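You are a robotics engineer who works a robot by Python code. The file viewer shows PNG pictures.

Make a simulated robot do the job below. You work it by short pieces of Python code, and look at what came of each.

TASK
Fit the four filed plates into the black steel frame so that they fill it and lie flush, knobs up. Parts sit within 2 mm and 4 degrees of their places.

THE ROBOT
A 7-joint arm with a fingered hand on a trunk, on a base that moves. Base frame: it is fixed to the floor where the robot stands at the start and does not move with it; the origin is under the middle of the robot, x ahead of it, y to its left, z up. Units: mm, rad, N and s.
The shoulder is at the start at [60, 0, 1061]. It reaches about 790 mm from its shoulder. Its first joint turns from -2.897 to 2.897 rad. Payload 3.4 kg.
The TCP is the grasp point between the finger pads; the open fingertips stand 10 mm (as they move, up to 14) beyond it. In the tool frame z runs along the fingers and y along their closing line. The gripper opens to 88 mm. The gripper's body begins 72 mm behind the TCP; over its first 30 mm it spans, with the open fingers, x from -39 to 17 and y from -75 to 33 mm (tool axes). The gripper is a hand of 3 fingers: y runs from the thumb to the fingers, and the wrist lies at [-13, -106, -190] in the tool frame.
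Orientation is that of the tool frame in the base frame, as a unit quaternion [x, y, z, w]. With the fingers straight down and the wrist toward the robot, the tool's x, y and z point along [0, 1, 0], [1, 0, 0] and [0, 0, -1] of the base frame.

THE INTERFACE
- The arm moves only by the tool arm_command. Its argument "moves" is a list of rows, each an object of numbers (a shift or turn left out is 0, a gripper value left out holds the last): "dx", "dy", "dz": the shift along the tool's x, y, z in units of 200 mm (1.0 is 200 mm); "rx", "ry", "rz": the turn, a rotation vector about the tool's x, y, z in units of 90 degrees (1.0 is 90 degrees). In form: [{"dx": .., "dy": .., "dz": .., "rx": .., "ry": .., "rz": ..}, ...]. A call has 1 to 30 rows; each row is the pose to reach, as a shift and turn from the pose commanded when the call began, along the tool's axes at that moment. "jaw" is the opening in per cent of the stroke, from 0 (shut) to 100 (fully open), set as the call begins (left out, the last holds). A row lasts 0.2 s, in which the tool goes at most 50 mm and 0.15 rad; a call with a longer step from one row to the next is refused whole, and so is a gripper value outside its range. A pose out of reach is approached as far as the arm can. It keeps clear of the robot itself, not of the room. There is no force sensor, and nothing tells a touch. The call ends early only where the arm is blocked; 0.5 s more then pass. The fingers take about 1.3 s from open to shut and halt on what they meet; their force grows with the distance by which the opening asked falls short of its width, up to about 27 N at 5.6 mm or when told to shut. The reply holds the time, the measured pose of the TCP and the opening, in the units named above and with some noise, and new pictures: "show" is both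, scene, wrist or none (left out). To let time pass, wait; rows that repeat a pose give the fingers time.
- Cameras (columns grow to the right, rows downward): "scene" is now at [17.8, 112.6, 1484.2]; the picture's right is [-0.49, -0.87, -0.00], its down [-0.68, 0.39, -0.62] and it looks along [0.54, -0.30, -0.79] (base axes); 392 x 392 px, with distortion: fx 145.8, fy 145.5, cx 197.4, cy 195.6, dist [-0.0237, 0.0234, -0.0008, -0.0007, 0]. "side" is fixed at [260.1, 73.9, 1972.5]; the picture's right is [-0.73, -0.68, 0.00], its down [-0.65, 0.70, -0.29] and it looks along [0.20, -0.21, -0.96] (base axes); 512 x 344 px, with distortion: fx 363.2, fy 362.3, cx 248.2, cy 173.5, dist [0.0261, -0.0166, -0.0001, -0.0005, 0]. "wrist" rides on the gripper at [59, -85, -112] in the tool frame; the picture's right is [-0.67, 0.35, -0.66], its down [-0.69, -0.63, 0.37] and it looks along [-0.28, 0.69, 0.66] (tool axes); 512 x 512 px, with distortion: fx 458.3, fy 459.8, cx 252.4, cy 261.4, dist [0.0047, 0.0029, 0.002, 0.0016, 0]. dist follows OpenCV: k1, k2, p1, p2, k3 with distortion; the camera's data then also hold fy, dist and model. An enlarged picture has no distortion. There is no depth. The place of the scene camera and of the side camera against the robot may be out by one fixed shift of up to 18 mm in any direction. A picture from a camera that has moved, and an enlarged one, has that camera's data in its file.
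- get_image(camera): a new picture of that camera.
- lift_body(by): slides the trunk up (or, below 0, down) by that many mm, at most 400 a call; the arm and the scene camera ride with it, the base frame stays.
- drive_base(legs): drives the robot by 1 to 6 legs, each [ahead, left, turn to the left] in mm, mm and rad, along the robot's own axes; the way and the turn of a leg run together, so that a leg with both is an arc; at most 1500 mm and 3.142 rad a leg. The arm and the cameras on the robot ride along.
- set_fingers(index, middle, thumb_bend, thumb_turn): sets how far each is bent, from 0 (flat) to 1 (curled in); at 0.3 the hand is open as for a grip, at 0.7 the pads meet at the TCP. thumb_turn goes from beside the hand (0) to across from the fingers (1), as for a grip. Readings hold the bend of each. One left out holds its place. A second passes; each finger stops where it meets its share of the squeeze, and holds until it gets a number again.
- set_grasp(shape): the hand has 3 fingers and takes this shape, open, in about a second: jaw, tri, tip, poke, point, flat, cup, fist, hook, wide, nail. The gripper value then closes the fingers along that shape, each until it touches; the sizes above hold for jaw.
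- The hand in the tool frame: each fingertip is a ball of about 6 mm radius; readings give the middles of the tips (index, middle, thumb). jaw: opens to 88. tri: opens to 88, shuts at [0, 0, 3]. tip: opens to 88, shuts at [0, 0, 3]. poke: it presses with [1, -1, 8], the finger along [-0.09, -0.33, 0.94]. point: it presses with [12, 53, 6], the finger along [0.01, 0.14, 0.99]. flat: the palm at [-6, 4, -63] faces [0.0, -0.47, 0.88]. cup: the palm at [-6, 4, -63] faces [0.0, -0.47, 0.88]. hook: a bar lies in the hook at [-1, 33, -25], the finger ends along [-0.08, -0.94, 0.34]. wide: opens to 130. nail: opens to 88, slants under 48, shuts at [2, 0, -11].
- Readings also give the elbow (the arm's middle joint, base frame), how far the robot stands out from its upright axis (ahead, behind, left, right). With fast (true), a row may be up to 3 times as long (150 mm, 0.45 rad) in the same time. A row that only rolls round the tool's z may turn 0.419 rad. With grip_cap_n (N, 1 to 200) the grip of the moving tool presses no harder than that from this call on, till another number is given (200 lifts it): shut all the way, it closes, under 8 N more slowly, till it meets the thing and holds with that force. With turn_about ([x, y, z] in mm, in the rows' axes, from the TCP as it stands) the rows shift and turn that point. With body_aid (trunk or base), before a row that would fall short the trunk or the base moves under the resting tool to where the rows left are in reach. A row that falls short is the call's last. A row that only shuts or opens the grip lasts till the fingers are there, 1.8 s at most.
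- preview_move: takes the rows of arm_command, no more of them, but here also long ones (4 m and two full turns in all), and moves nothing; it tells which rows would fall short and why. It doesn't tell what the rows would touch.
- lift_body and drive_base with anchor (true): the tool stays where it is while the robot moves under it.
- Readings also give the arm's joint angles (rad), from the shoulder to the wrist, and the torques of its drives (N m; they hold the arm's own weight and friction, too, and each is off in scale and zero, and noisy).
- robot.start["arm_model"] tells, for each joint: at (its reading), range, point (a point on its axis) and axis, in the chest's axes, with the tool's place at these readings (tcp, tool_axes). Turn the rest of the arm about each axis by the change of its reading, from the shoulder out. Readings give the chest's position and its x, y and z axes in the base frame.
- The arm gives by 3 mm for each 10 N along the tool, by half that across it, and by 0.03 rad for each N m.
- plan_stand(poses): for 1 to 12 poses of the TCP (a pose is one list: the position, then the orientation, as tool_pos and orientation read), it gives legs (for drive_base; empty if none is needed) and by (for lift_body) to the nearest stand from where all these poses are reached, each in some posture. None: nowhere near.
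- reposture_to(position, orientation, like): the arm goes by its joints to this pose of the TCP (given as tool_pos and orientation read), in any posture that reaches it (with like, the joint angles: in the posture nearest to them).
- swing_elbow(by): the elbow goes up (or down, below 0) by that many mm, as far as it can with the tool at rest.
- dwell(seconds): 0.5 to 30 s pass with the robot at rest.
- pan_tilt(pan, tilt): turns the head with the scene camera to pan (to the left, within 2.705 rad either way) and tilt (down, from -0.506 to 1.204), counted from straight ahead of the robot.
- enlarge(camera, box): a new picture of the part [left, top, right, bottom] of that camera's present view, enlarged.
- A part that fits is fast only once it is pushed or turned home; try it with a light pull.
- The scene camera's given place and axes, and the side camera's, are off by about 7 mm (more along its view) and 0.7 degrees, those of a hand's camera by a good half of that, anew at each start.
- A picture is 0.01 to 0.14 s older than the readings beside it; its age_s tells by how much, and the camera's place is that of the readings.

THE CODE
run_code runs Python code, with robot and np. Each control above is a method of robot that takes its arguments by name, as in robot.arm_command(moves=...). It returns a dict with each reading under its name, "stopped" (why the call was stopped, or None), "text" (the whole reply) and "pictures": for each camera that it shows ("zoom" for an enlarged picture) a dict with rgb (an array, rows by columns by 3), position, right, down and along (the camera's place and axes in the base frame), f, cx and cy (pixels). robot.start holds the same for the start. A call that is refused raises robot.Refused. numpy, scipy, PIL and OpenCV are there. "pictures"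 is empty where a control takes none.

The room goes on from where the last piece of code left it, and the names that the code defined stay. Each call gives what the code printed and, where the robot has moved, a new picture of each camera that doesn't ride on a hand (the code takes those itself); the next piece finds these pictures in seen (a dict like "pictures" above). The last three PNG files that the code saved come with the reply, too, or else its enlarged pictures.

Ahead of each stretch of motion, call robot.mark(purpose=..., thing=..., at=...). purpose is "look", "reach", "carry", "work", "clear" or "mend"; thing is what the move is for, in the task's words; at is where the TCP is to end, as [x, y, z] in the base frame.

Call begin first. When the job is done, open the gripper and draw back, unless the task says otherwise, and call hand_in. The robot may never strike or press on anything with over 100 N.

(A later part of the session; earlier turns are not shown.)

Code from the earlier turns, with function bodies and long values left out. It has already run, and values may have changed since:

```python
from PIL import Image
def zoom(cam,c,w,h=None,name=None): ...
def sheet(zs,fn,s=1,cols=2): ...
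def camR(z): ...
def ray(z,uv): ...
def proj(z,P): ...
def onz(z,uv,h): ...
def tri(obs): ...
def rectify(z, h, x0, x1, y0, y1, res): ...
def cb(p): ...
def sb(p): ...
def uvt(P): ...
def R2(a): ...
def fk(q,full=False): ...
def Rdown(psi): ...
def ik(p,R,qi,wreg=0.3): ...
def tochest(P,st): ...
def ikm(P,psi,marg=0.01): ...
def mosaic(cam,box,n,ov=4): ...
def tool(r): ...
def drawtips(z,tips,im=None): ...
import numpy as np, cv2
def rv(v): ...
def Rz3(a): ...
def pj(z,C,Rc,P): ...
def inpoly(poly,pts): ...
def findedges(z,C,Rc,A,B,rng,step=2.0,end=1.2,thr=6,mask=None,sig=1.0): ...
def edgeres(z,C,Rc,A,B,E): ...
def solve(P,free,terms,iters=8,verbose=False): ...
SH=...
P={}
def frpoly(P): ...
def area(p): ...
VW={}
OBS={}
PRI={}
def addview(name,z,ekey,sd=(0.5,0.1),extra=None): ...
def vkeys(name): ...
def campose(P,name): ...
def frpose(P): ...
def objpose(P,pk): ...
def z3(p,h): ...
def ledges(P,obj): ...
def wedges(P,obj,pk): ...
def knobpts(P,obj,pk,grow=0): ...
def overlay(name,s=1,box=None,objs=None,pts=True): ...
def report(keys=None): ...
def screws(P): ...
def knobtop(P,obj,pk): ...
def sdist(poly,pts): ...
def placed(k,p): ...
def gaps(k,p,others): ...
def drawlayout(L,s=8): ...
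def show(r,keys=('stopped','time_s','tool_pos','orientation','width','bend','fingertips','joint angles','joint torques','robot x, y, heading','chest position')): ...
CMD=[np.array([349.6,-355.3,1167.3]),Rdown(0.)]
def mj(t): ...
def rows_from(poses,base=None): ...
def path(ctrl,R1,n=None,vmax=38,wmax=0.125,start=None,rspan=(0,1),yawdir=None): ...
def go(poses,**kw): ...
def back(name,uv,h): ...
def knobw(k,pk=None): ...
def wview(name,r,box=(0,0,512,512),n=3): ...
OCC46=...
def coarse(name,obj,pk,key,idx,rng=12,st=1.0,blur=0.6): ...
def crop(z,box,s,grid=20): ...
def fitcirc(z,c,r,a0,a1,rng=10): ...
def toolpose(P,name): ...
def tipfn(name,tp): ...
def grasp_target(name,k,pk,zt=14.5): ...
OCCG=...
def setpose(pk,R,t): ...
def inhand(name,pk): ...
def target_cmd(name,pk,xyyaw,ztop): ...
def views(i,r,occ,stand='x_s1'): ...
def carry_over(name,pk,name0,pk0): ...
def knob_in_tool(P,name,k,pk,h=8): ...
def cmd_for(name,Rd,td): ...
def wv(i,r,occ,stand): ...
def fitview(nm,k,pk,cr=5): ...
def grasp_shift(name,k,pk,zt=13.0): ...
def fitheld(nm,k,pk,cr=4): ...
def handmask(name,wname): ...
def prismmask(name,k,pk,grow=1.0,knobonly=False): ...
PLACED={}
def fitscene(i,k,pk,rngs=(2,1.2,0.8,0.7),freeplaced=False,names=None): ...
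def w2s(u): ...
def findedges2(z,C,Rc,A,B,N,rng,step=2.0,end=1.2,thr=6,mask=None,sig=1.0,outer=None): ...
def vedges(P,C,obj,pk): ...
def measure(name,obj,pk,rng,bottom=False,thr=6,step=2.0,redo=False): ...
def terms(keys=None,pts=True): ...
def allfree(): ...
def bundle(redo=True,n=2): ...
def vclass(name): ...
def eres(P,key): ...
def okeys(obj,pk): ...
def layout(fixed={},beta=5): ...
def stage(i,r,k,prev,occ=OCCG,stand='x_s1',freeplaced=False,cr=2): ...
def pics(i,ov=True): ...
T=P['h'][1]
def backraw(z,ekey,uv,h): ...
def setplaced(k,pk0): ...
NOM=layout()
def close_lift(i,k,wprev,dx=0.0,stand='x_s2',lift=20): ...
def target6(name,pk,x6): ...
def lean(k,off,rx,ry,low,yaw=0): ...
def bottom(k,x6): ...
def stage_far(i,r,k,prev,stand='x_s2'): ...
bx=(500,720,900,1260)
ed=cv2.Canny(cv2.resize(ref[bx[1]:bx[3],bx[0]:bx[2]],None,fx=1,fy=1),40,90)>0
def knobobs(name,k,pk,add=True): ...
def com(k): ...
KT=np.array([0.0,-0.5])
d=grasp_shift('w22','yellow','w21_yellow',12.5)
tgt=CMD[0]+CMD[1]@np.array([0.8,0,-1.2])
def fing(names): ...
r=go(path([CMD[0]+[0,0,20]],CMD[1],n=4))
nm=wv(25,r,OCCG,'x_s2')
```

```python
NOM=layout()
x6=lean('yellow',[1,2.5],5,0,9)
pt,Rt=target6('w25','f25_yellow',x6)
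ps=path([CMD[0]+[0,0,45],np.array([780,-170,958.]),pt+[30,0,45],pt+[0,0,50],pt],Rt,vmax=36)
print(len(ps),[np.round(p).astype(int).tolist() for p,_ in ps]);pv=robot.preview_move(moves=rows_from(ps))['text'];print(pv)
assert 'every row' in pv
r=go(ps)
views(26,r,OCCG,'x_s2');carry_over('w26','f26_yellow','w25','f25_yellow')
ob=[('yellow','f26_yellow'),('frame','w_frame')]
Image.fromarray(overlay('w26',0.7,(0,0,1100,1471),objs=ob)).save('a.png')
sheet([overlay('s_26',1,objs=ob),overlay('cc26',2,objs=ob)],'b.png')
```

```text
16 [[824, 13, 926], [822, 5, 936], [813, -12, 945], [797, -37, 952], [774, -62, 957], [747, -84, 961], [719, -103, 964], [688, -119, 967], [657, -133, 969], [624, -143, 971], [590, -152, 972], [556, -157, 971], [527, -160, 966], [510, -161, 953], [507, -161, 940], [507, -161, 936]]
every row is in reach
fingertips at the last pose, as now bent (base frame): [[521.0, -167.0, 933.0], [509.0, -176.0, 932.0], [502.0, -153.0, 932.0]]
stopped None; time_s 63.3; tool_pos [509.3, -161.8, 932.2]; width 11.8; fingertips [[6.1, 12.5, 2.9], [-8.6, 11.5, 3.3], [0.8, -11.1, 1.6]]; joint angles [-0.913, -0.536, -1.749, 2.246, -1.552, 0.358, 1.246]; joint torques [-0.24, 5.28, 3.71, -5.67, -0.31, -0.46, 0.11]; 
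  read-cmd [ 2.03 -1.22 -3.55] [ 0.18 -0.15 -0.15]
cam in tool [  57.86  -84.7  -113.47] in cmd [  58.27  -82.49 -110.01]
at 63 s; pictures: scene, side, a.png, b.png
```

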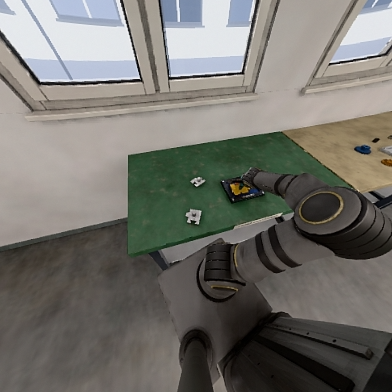

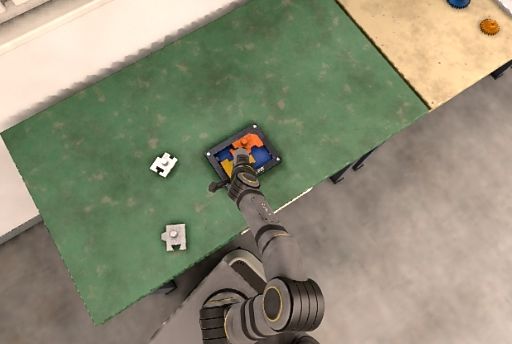

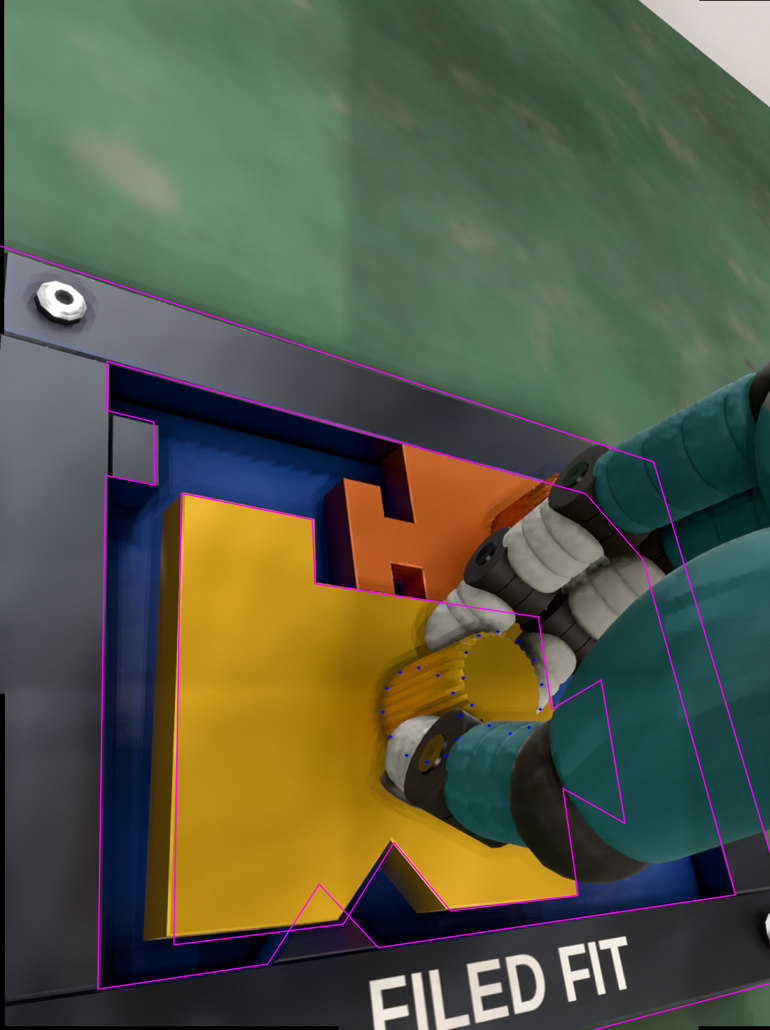

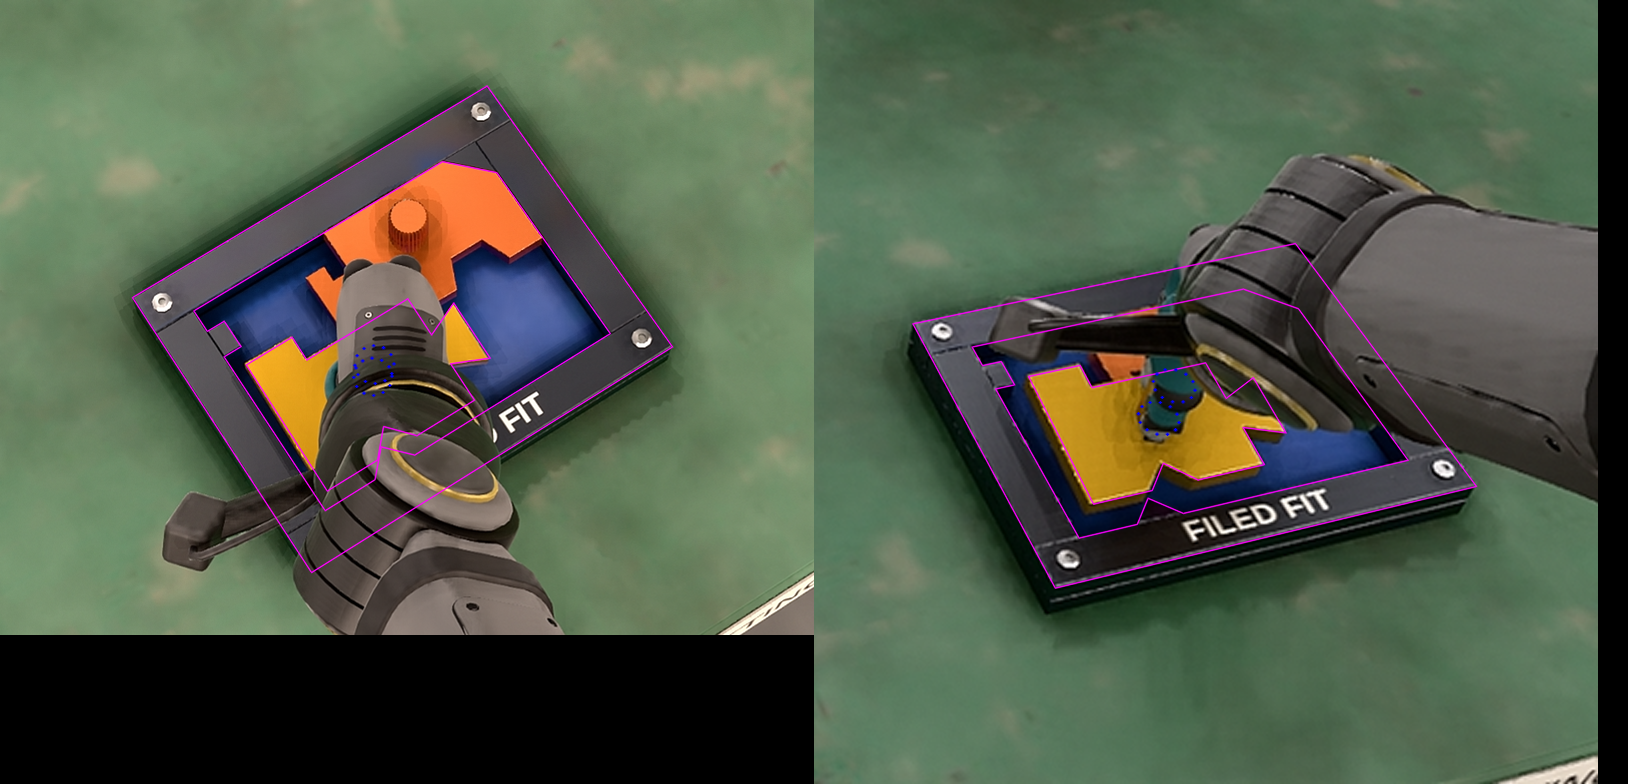

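```python
def fit_far(i,k,prev):
    wn='w%d'%i;pk='f%d_%s'%(i,k);VW[wn]['mask']=None
    print('coarse',coarse(wn,'frame','w_frame','v_'+wn,[0,1],3,0.5),coarse('cc%d'%i,'frame','w_frame','v_cc%d'%i,[0,1],2,0.5))
    carry_over(wn,pk,'w%d'%prev,'f%d_%s'%(prev,k));fitheld(wn,k,pk,2)
    keys,sd=fitscene(i,k,pk,rngs=(2,1.5,1,0.7,0.7),freeplaced=0.7)
    Ri,ti=inhand(wn,pk);print('found',P[pk],'off nominal',P[pk][[0,1,5]]-NOM[k]);print('in hand',ti,np.degrees(Ri[:2,2]),round(np.degrees(np.arctan2(Ri[1,0],Ri[0,0])),2))
    print([(k_[0],k_[1],len(OBS[k_]),round(float(np.median(np.abs(eres(P,k_)/OBS[k_][:,4]))),2)) for k_ in keys if len(OBS[k_])])
    return pk
pk=fit_far(26,'yellow',25);sd=bundle(n=1);NOM=layout()
print(P[pk],P['p_orange'],P['fr'],NOM);print(bottom('yellow',P[pk]));pics(26)
for k in SH: print(k,NOM[k],np.sort(gaps(k,NOM[k],NOM))[:16])
```

```text
coarse [0.5 0.5] [0. 0.]
f26_yellow [46.27 35.6  20.02  5.74 -1.59 -1.01] in hand [ 0.85  2.06 13.18] [ 1.49 -1.22] 143.98
('w26', 'yellow', 'f26_yellow') 136 median mm 0.016
found [45.84 34.96 20.91  5.77 -1.7  -1.18] off nominal [ 2.48  2.27 -1.15]
in hand [ 0.89  2.03 13.11] [ 1.49 -1.03] 144.01
[('w26', 'frame', 299, 0.08), ('w26', 'orange', 64, 0.02), ('w26', 'yellow', 136, 0.02), ('s_26', 'frame', 358, 0.14), ('s_26', 'orange', 88, 0.04), ('s_26', 'yellow', 22, 0.13), ('cc26', 'frame', 202, 0.21), ('cc26', 'yellow', 56, 0.11)]
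[45.85 34.97 20.98  5.79 -1.65 -1.17] [100.31  88.62   0.47  -0.01   0.01  -0.03] [150.17 109.73  17.86  17.92  25.89  46.32  36.11  11.2   84.03  98.21   8.95  19.73  20.21] {'yellow': array([43.4 , 32.7 , -0.05]), 'white': array([30.05, 85.08, -0.12]), 'grey': array([120.67,  30.24,  -0.02]), 'orange': array([100.32,  88.55,  -0.04])}
[[ 0.27  0.22  2.14  4.2   7.78]
 [25.91  0.2   2.12  3.67  8.47]
 [36.05 11.32  2.32  3.4   9.87]
 [46.15  0.2   2.11  3.24  9.01]
 [75.83  0.17  2.09  2.63  9.8 ]
 [75.84 19.36  2.44  2.52 11.75]
 [91.87 12.32  2.3   2.23 11.47]
 [91.89 41.66  2.83  2.07 14.44]
 [75.85 34.68  2.72  2.44 13.3 ]
 [75.87 53.81  3.06  2.34 15.25]
 [23.84 53.86  3.09  3.42 13.85]
 [23.86 65.88  3.31  3.36 15.07]
 [ 0.33 65.91  3.32  3.85 14.45]]
yellow [43.4  32.7  -0.05] [0.01 0.05 0.11 0.14 0.17 0.2  0.2  0.22 0.25 0.28 0.3  0.31 0.31 0.31 0.32 0.33]
white [30.05 85.08 -0.12] [-0.19 -0.04 -0.03 -0.01  0.12  0.13  0.25  0.28  0.3   0.31  0.31  0.32  0.34  0.35  0.35  0.36]
grey [120.67  30.24  -0.02] [0.13 0.15 0.18 0.23 0.38 0.4  0.43 0.43 0.44 0.49 0.49 0.49 0.5  0.5  0.5  0.51]
orange [100.32  88.55  -0.04] [0.04 0.08 0.14 0.21 0.25 0.28 0.31 0.32 0.34 0.35 0.35 0.36 0.37 0.37 0.38 0.38]
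at 63 s; pictures: a.png, b.png
```

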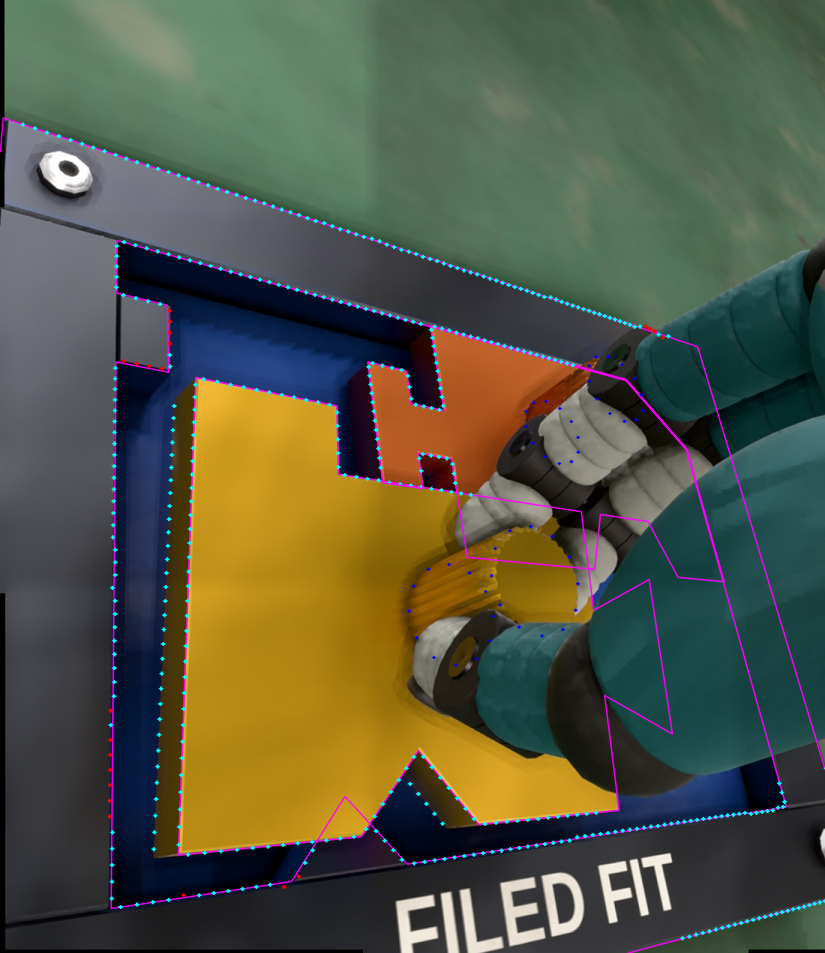

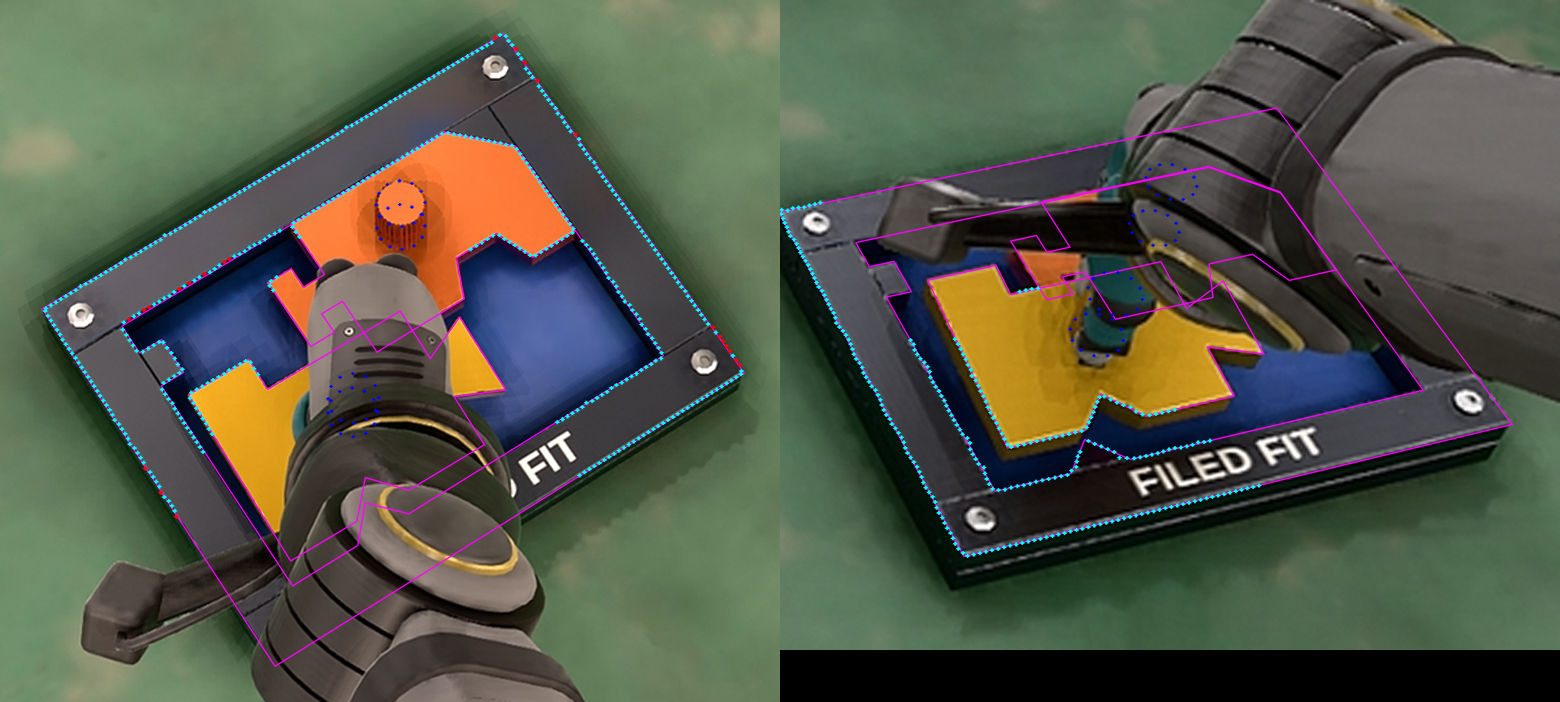

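```python
ZF=0.45
def lean(k,off,rx,ry,low,yaw=0):
    Q=rv(np.radians([rx,ry,0]))@Rz3(np.radians(NOM[k][2]+yaw));b=z3(P['sh_'+k],-P['h'][1])@Q.T;c=Q@[0,0,-P['h'][1]]
    return np.r_[NOM[k][:2]+off-c[:2],low+ZF-b[:,2].min(),rx,ry,NOM[k][2]+yaw]
def bottom(k,x6):
    Q=rv(np.radians([x6[3],x6[4],0]))@Rz3(np.radians(x6[5]));b=z3(P['sh_'+k],-P['h'][1])@Q.T+x6[:3]
    return np.c_[placed(k,NOM[k]),b[:,:2]-placed(k,NOM[k]),b[:,2]-ZF]
x6=lean('yellow',[0.9,2.2],5.5,0,-2.5);pt,Rt=target6('w26','f26_yellow',x6)
r=go(path([pt+[0,0,5],pt],Rt,n=4))
pk=stage(27,r,'yellow',26,stand='x_s2',freeplaced=0.7);print(bottom('yellow',P[pk])[[0,2,4,6,9,12]],P['p_orange']);pics(27)
```

```text
stopped None; time_s 65.2; tool_pos [509.3, -160.0, 923.5]; width 12.5; fingertips [[6.1, 12.5, 2.9], [-8.6, 11.5, 3.3], [0.8, -11.1, 1.6]]; joint angles [-0.937, -0.59, -1.782, 2.241, -1.557, 0.363, 1.215]; joint torques [-0.96, 5.49, 4.73, -4.1, -0.16, -0.57, 0.11]; 
  read-cmd [ 2.55 -0.72 -0.86] [ 0.17 -0.09 -0.28]
cam in tool [  57.71  -85.17 -112.74] in cmd [  59.25  -82.64 -111.88]
expected [44.3  34.09  9.57  5.5   0.   -0.05] 
found    [43.1  33.22 11.01  3.29  0.57 -0.13] off nominal [-0.3   0.52 -0.07]
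in hand [ 0.78  1.23 12.26] [2.28 0.91] 143.99
[('w27', 'frame', 316, 0.06), ('w27', 'orange', 68, 0.02), ('w27', 'yellow', 136, 0.02), ('s_27', 'frame', 349, 0.14), ('s_27', 'orange', 95, 0.04), ('s_27', 'yellow', 24, 0.18), ('cc27', 'frame', 136, 0.19), ('cc27', 'yellow', 61, 0.11)]
[[ 0.27  0.22 -0.43  1.1   0.6 ]
 [36.05 11.32 -0.42  1.05  0.88]
 [75.83  0.17 -0.44  1.03 -0.16]
 [91.87 12.32 -0.42  0.99  0.38]
 [75.87 53.81 -0.35  0.94  2.92]
 [ 0.33 65.91 -0.33  0.99  4.37]] [100.29  88.62   0.47   0.     0.01  -0.03]
at 65 s; pictures: scene, side, a.png, b.png
```

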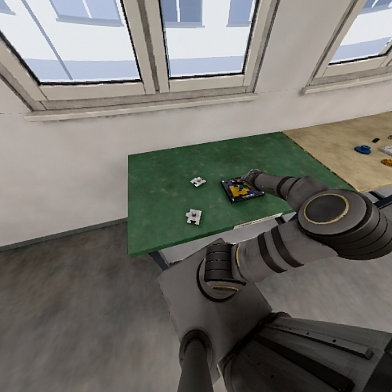

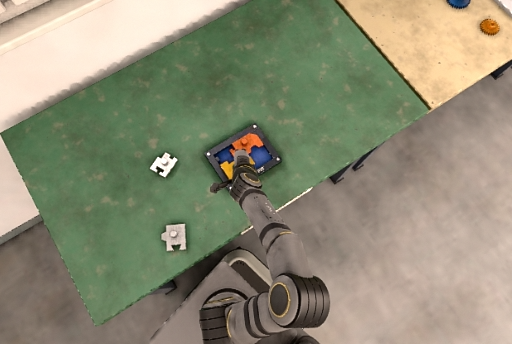

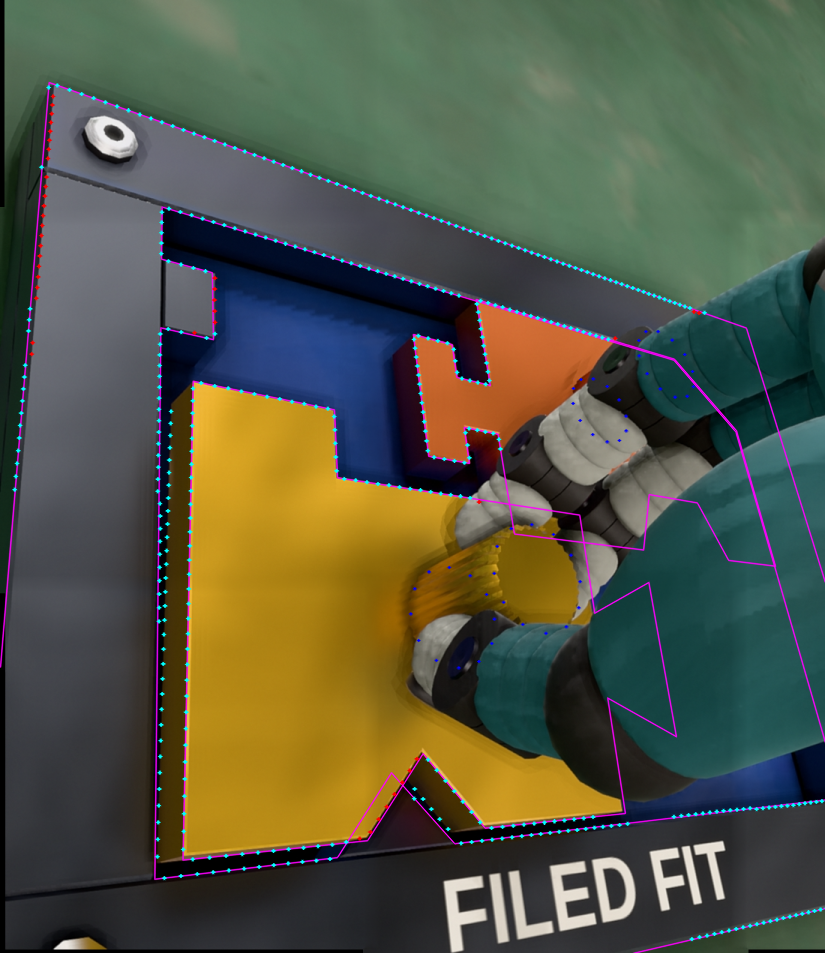

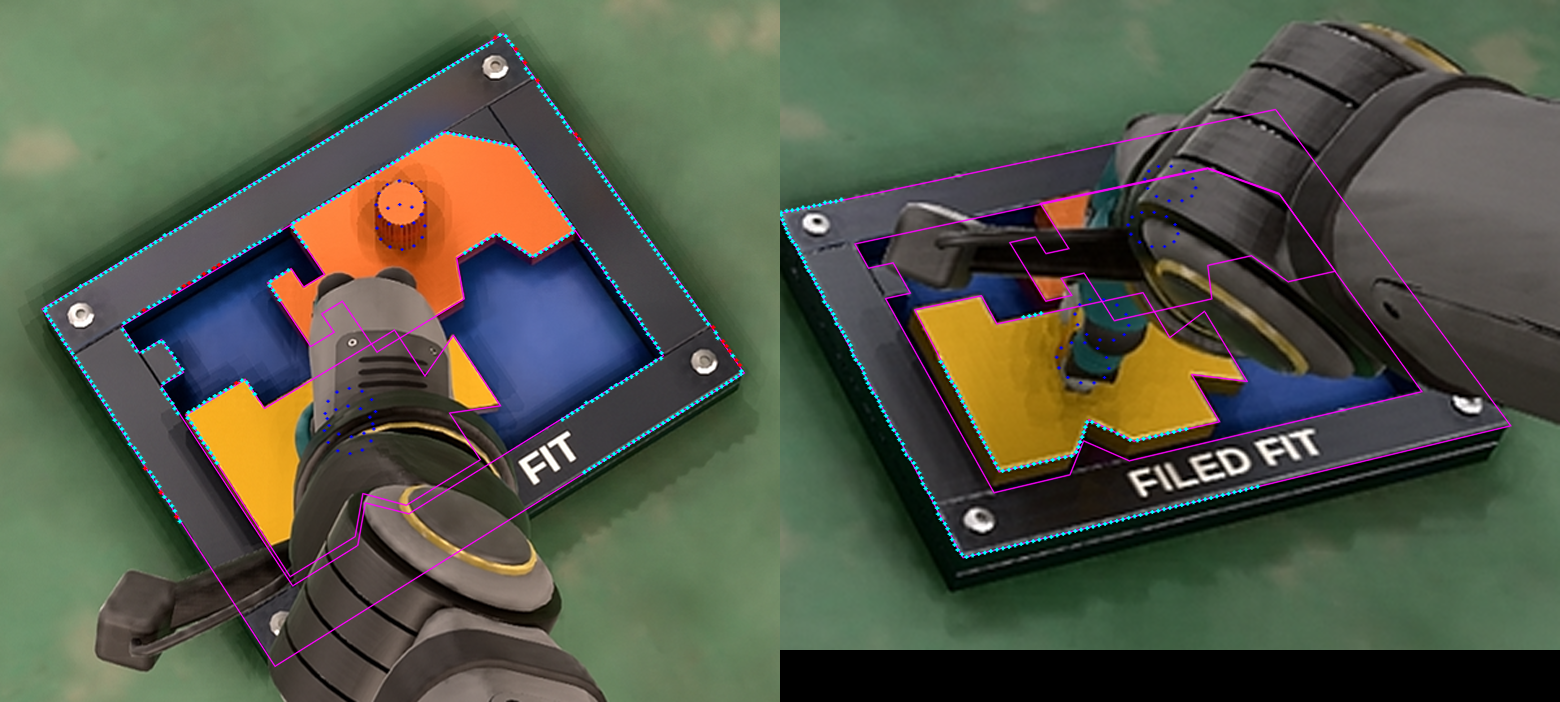

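```python
Rf,tf=frpose(P)
def fshift(v): return Rf@np.array(v,float)
p1=CMD[0]+fshift([2.0,0.6,0])
x6=lean('yellow',[1.55,1.6],4.5,0,-2.0);pt,Rt=target6('w27','f27_yellow',x6);print(Rf.T@(pt-CMD[0]))
ps=path([p1],CMD[1],n=2);ps+=path([pt],Rt,n=2,start=ps[-1])
r=go(ps)
pk=stage(28,r,'yellow',27,stand='x_s2',freeplaced=0.7);print(bottom('yellow',P[pk])[[0,2,4,6,9,12]],P['p_orange']);pics(28)
```

```text
[ 1.73  0.16 -1.55]
stopped None; time_s 66.4; tool_pos [508.6, -160.4, 921.4]; width 13.0; fingertips [[5.1, 11.3, 3.2], [-8.9, 10.7, 1.2], [1.1, -12.0, 1.7]]; joint angles [-0.935, -0.586, -1.798, 2.251, -1.644, 0.332, 1.295]; joint torques [-0.07, 6.57, 4.15, -4.49, -0.32, -0.67, 0.1]; 
  read-cmd [ 2.12  0.6  -1.41] [ 0.58 -0.2  -0.35]
cam in tool [  56.97  -84.39 -112.47] in cmd [  58.48  -82.62 -111.74]
expected [44.95 33.63  9.52  4.5   0.   -0.05] 
found    [44.97 33.4   9.32  5.51 -0.03 -2.51] off nominal [ 1.57  0.7  -2.46]
in hand [ 0.35  0.76 12.27] [1.95 0.01] 146.44
[('w28', 'frame', 302, 0.06), ('w28', 'orange', 69, 0.02), ('w28', 'yellow', 139, 0.04), ('s_28', 'frame', 364, 0.14), ('s_28', 'orange', 98, 0.05), ('s_28', 'yellow', 28, 0.27), ('cc28', 'frame', 163, 0.19), ('cc28', 'yellow', 50, 0.11)]
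[[ 0.27  0.22  0.22  3.54 -2.58]
 [36.05 11.32  0.66  1.95 -1.65]
 [75.83  0.17  0.15  0.31 -2.87]
 [91.87 12.32  0.65 -0.44 -1.76]
 [75.87 53.81  2.45  0.01  2.28]
 [ 0.33 65.91  3.03  3.17  3.72]] [100.29  88.65   0.42   0.     0.    -0.03]
at 66 s; pictures: scene, side, a.png, b.png
```

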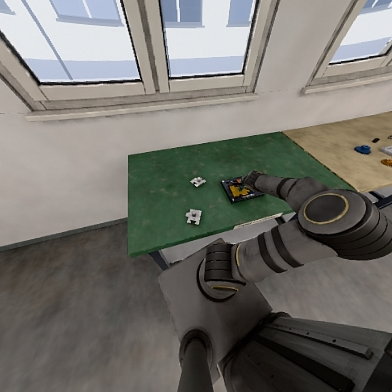

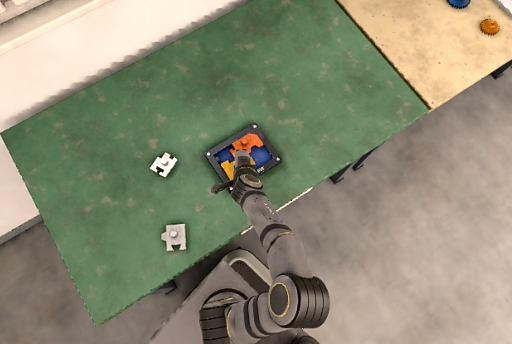

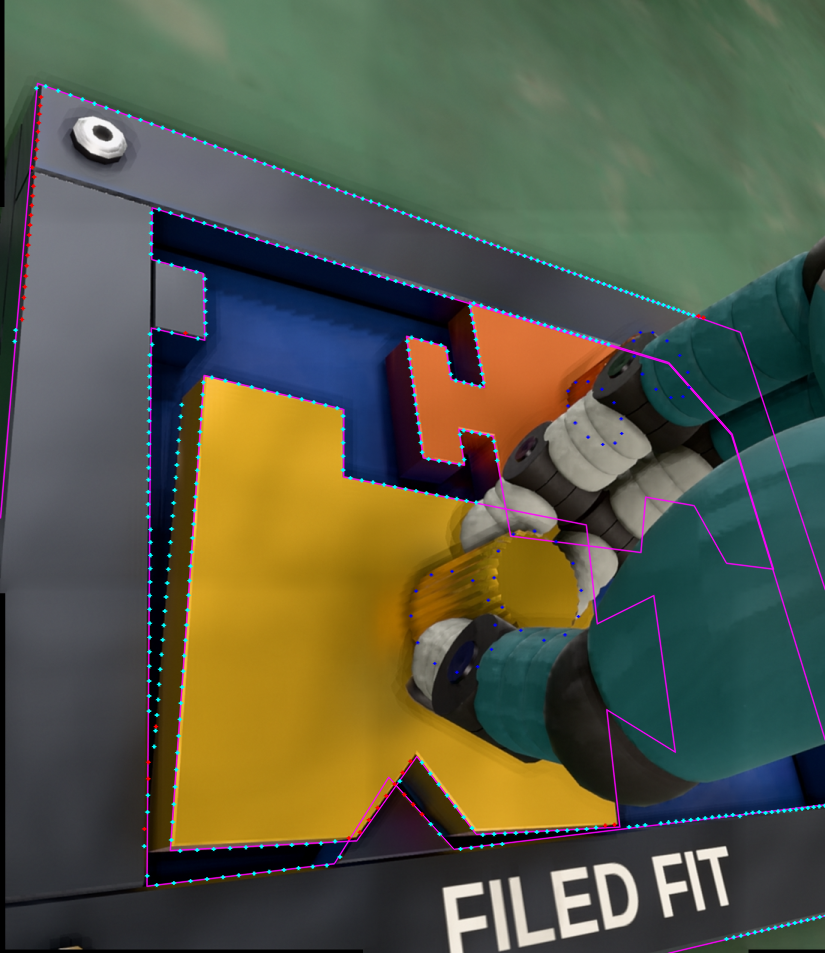

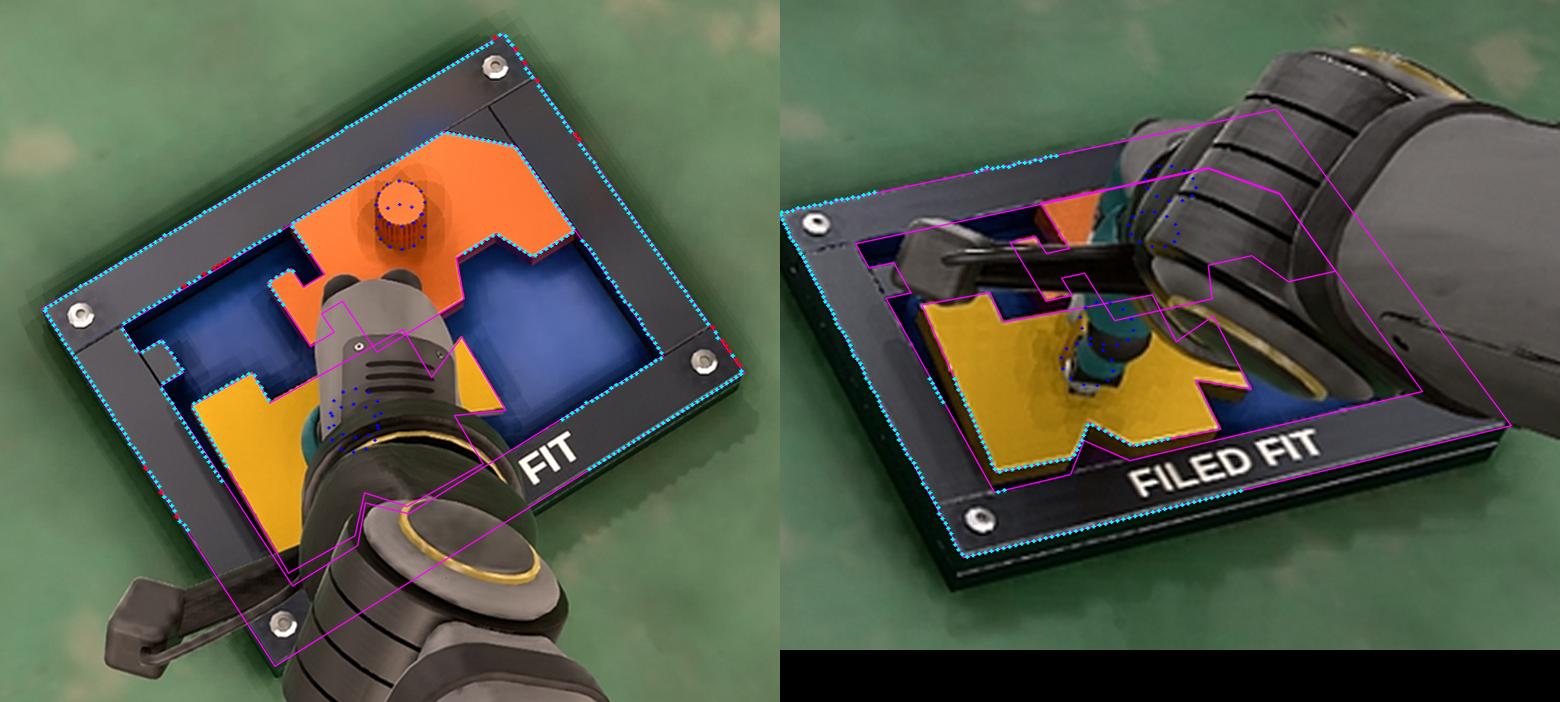

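```python
x6=lean('yellow',[-0.5,-1.1],4.5,0,-2.9);pt,Rt=target6('w28','f28_yellow',x6);print(Rf.T@(pt-CMD[0]))
r=go(path([pt],Rt,n=3))
pk=stage(29,r,'yellow',28,stand='x_s2',freeplaced=0.7);print(bottom('yellow',P[pk])[[0,2,4,6,9,12]],P['p_orange']);pics(29)
```

```text
[-2.02 -2.24 -0.67]
stopped None; time_s 67.6; tool_pos [508.4, -159.0, 920.8]; width 13.0; fingertips [[5.1, 11.3, 3.2], [-8.9, 10.7, 1.2], [1.1, -12.0, 1.7]]; joint angles [-0.929, -0.599, -1.794, 2.246, -1.574, 0.328, 1.175]; joint torques [-0.32, 5.51, 4.67, -5.16, -0.11, -0.62, 0.04]; 
  read-cmd [ 3.61 -0.51 -1.34] [ 0.27 -0.27 -0.14]
cam in tool [  58.94  -84.97 -112.1 ] in cmd [  60.65  -82.08 -110.82]
expected [42.9  30.93  8.62  4.5   0.   -0.05] 
found    [43.09 31.72  7.77  4.49 -0.28 -0.07] off nominal [-0.32 -0.98 -0.01]
in hand [ 0.31  0.85 12.38] [ 2.1  -0.12] 146.62
[('w29', 'frame', 275, 0.06), ('w29', 'orange', 68, 0.02), ('w29', 'yellow', 125, 0.04), ('s_29', 'frame', 352, 0.13), ('s_29', 'orange', 98, 0.05), ('s_29', 'yellow', 27, 0.17), ('cc29', 'frame', 175, 0.19), ('cc29', 'yellow', 53, 0.07)]
[[ 0.27  0.22 -0.27 -0.2  -3.95]
 [36.05 11.32 -0.27 -0.25 -2.91]
 [75.83  0.17 -0.28 -0.23 -3.59]
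 [91.87 12.32 -0.27 -0.27 -2.56]
 [75.87 53.81 -0.27 -0.39  0.61]
 [ 0.33 65.91 -0.27 -0.4   1.19]] [100.29  88.62   0.49   0.     0.01  -0.03]
at 68 s; pictures: scene, side, a.png, b.png
```

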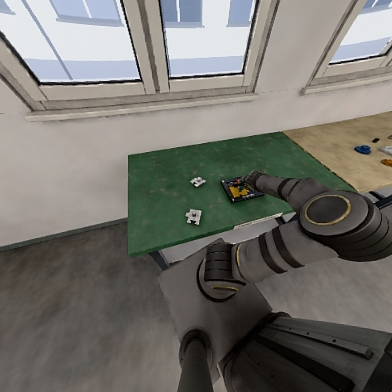

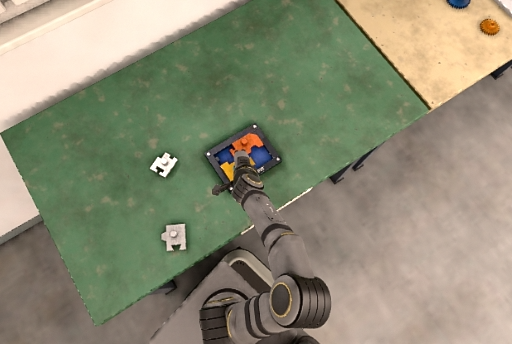

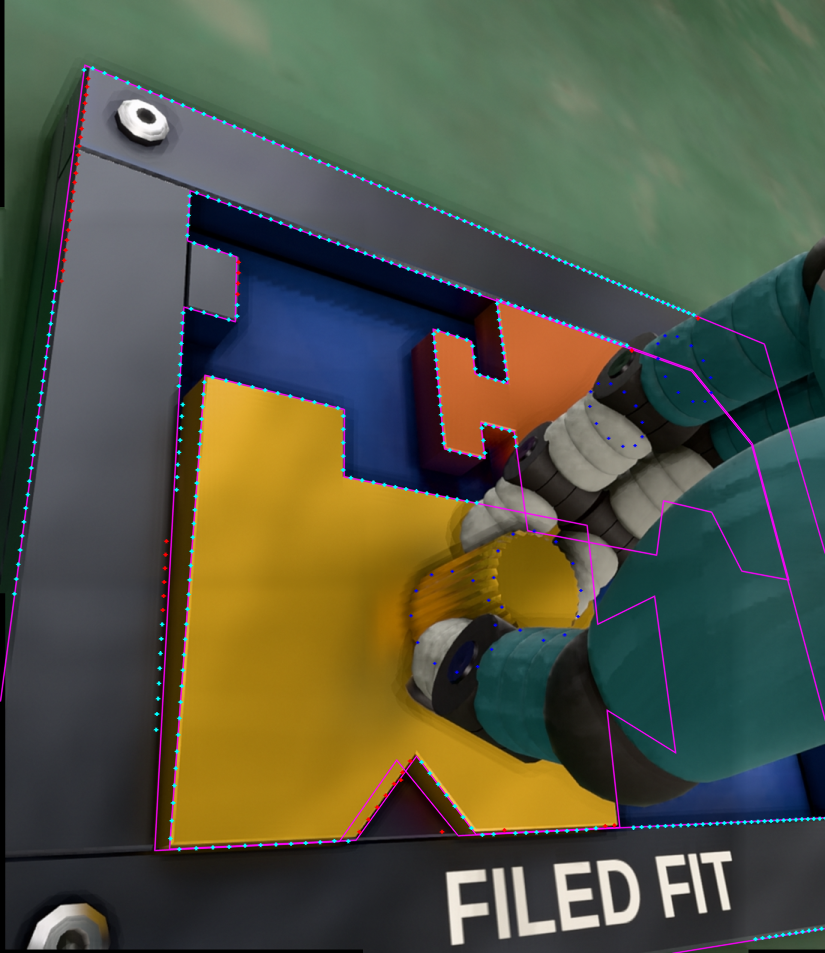

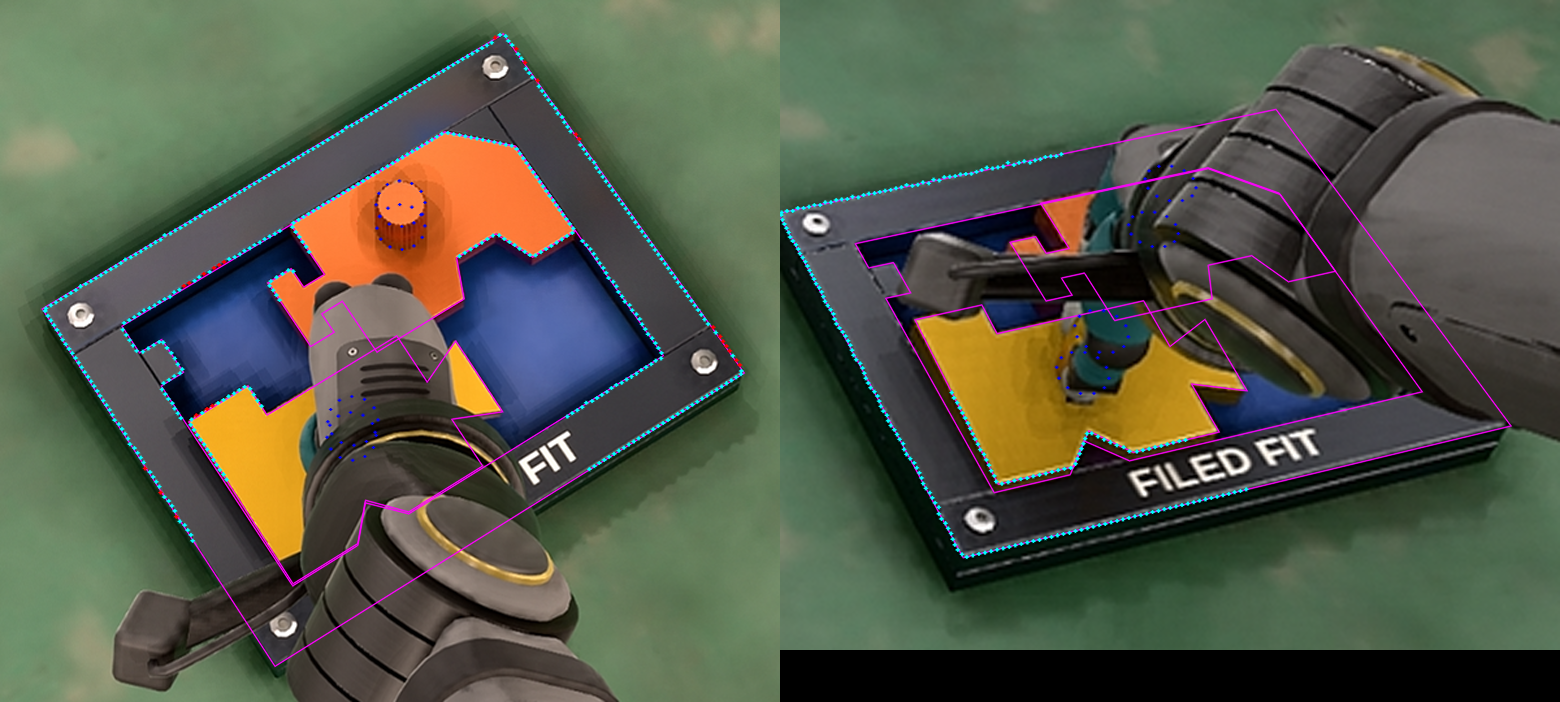

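```python
xa=lean('yellow',[-0.2,-0.7],1.5,0,-5.0);xb=lean('yellow',[-0.1,-0.5],0,0,-T-0.4)
pa,Ra=target6('w29','f29_yellow',xa);pb,Rb=target6('w29','f29_yellow',xb)
ps=path([pa],Ra,n=3);ps+=path([pb],Rb,n=2,start=ps[-1])
r=go(ps)
pk=stage(30,r,'yellow',29,stand='x_s2',freeplaced=0.7);print(bottom('yellow',P[pk])[[0,2,4,6,9,12]],P['p_orange']);pics(30)
```

```text
stopped None; time_s 69.1; tool_pos [509.0, -159.5, 913.5]; width 12.8; fingertips [[5.1, 11.3, 3.2], [-9.0, 10.9, 3.1], [0.9, -10.6, 1.6]]; joint angles [-0.998, -0.635, -1.817, 2.199, -1.466, 0.426, 1.051]; joint torques [0.4, 5.84, 3.27, -3.23, 0.02, 0.17, -0.03]; 
  read-cmd [ 2.87 -0.38 -1.06] [ 0.14 -0.5  -0.15]
cam in tool [  57.76  -84.83 -113.15] in cmd [  58.85  -82.94 -112.16]
expected [43.3  32.2   0.06 -0.    0.   -0.05] 
found    [43.66 32.14  0.39 -0.   -0.03  0.04] off nominal [ 0.25 -0.57  0.09]
in hand [ 0.36  1.57 13.09] [2.34 0.14] 146.67
[('w30', 'frame', 282, 0.04), ('w30', 'orange', 68, 0.02), ('w30', 'yellow', 102, 0.01), ('s_30', 'frame', 349, 0.13), ('s_30', 'orange', 88, 0.04), ('s_30', 'yellow', 14, 0.32), ('cc30', 'frame', 151, 0.21), ('cc30', 'yellow', 77, 0.12)]
[[ 0.27  0.22  0.31 -0.64 -8.62]
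 [36.05 11.32  0.29 -0.58 -8.61]
 [75.83  0.17  0.31 -0.52 -8.59]
 [91.87 12.32  0.29 -0.49 -8.58]
 [75.87 53.81  0.22 -0.52 -8.59]
 [ 0.33 65.91  0.2  -0.64 -8.63]] [100.28  88.57   0.52   0.     0.01   0.05]
at 69 s; pictures: scene, side, a.png, b.png
```

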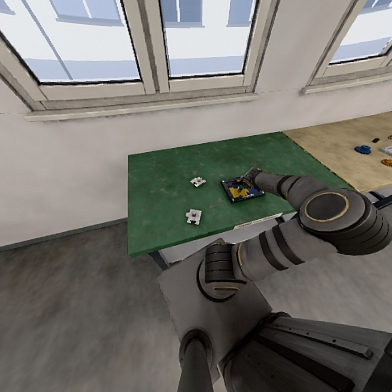

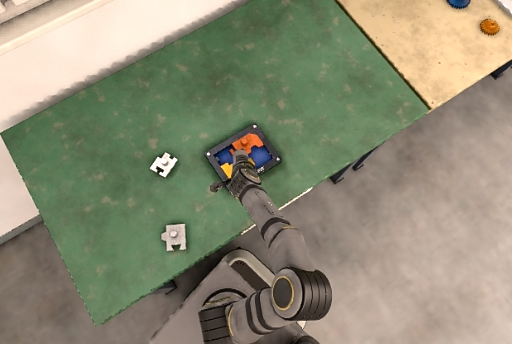

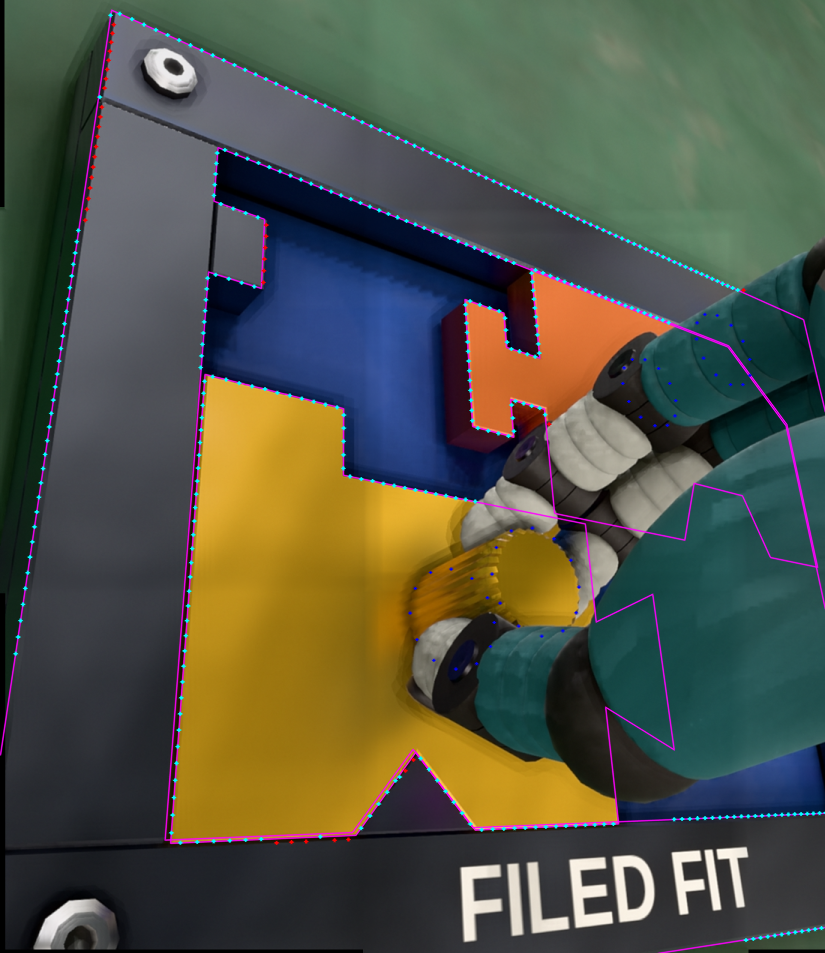

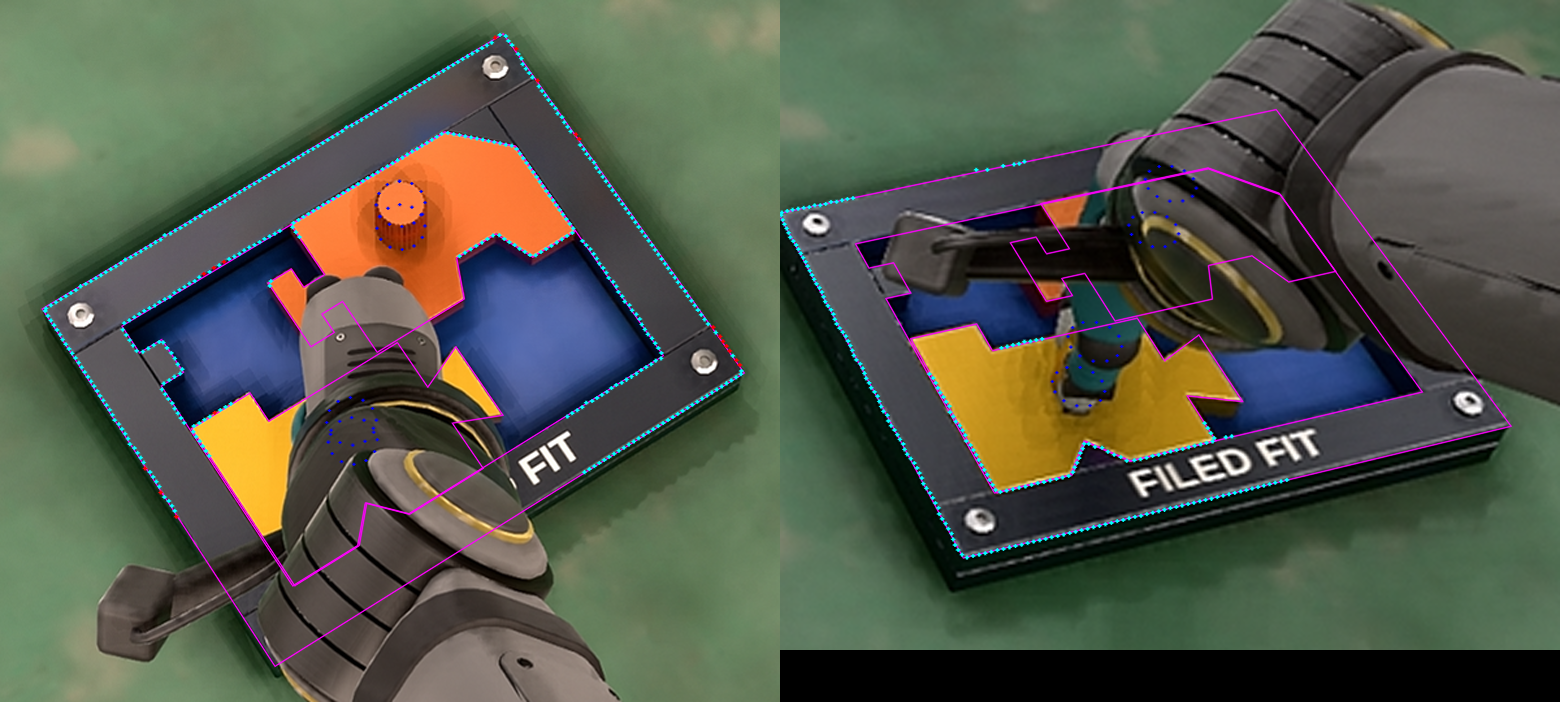

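```python
Rg=Rdown(np.radians(-92));kw_=knobw('white');hov=kw_+[0,0,42]-Rg[:,:2]@KT
pt,Rt=cmd_for('w30',Rg,hov)
ps=[(CMD[0].copy(),CMD[1].copy())]*2+path([CMD[0]+[0,0,55],CMD[0]+[0,0,65],pt+[0,0,40],pt],Rt,rspan=(0.15,1),n=11,wmax=0.14);print([np.round(p-CMD[0]).tolist() for p,_ in ps])
pv=robot.preview_move(moves=rows_from(ps))['text'];print(pv);assert 'every row' in pv
robot.mark(purpose='clear',thing='yellow plate',at=[float(x) for x in ps[5][0]])
robot.mark(purpose='reach',thing='white plate',at=[float(x) for x in pt-[0,0,29]])
r=go(ps,jaw=42)
nm=wv(31,r,OCC46,'x_s2');fitview(nm,'white','w_white',5)
addview('s_31',mosaic('side',(200,114,288,198),2),'e_side',(0.001,0.002));addview('cc31',zoom('scene',(243,188),62),'e_scene',(0.7,0.1),'x_s2')
setplaced('yellow','f30_yellow')
for k in PLACED: PRI['p_'+k][0][2]=0.45
Image.fromarray(overlay(nm,0.9,(0,600,900,1471))).save('a.png')
sheet([overlay('s_31',1.3,(100,60,700,600),objs=[]),overlay('cc31',2.6,(50,80,350,330),objs=[])],'b.png')
```

```text
[[0.0, 0.0, 0.0], [0.0, 0.0, 0.0], [0.0, 0.0, 6.0], [1.0, 1.0, 24.0], [16.0, 12.0, 45.0], [41.0, 32.0, 53.0], [67.0, 52.0, 54.0], [93.0, 72.0, 53.0], [119.0, 92.0, 50.0], [144.0, 112.0, 44.0], [166.0, 129.0, 35.0], [177.0, 138.0, 24.0], [179.0, 139.0, 19.0]]
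every row is in reach
fingertips at the last pose, as now bent (base frame): [[692.0, -34.0, 929.0], [678.0, -32.0, 929.0], [688.0, -11.0, 931.0]]
stopped None; time_s 73.9; tool_pos [686.8, -22.8, 934.4]; width 36.3; fingertips [[4.8, 24.1, 2.5], [-8.9, 25.4, 3.9], [0.1, -24.8, 1.9]]; joint angles [-2.257, -0.798, -2.171, 1.583, -1.321, 1.393, 2.044]; joint torques [0.24, 10.77, 3.55, -3.91, -0.42, 0.07, -0.05]; 
  read-cmd [ 1.84 -2.86  1.28] [ 0.4  -0.22 -0.31]
cam in tool [  58.16  -85.99 -112.39] in cmd [  60.13  -82.09 -114.53]
coarse [1. 0.]
[ 0.42  0.48  0.41  0.09 -0.07  0.07]
('w31', 'white', 'w_white') 185 median mm 0.026
knob in tool [ 0.48 -0.77 44.55]
at 74 s; pictures: scene, side, a.png, b.png
```

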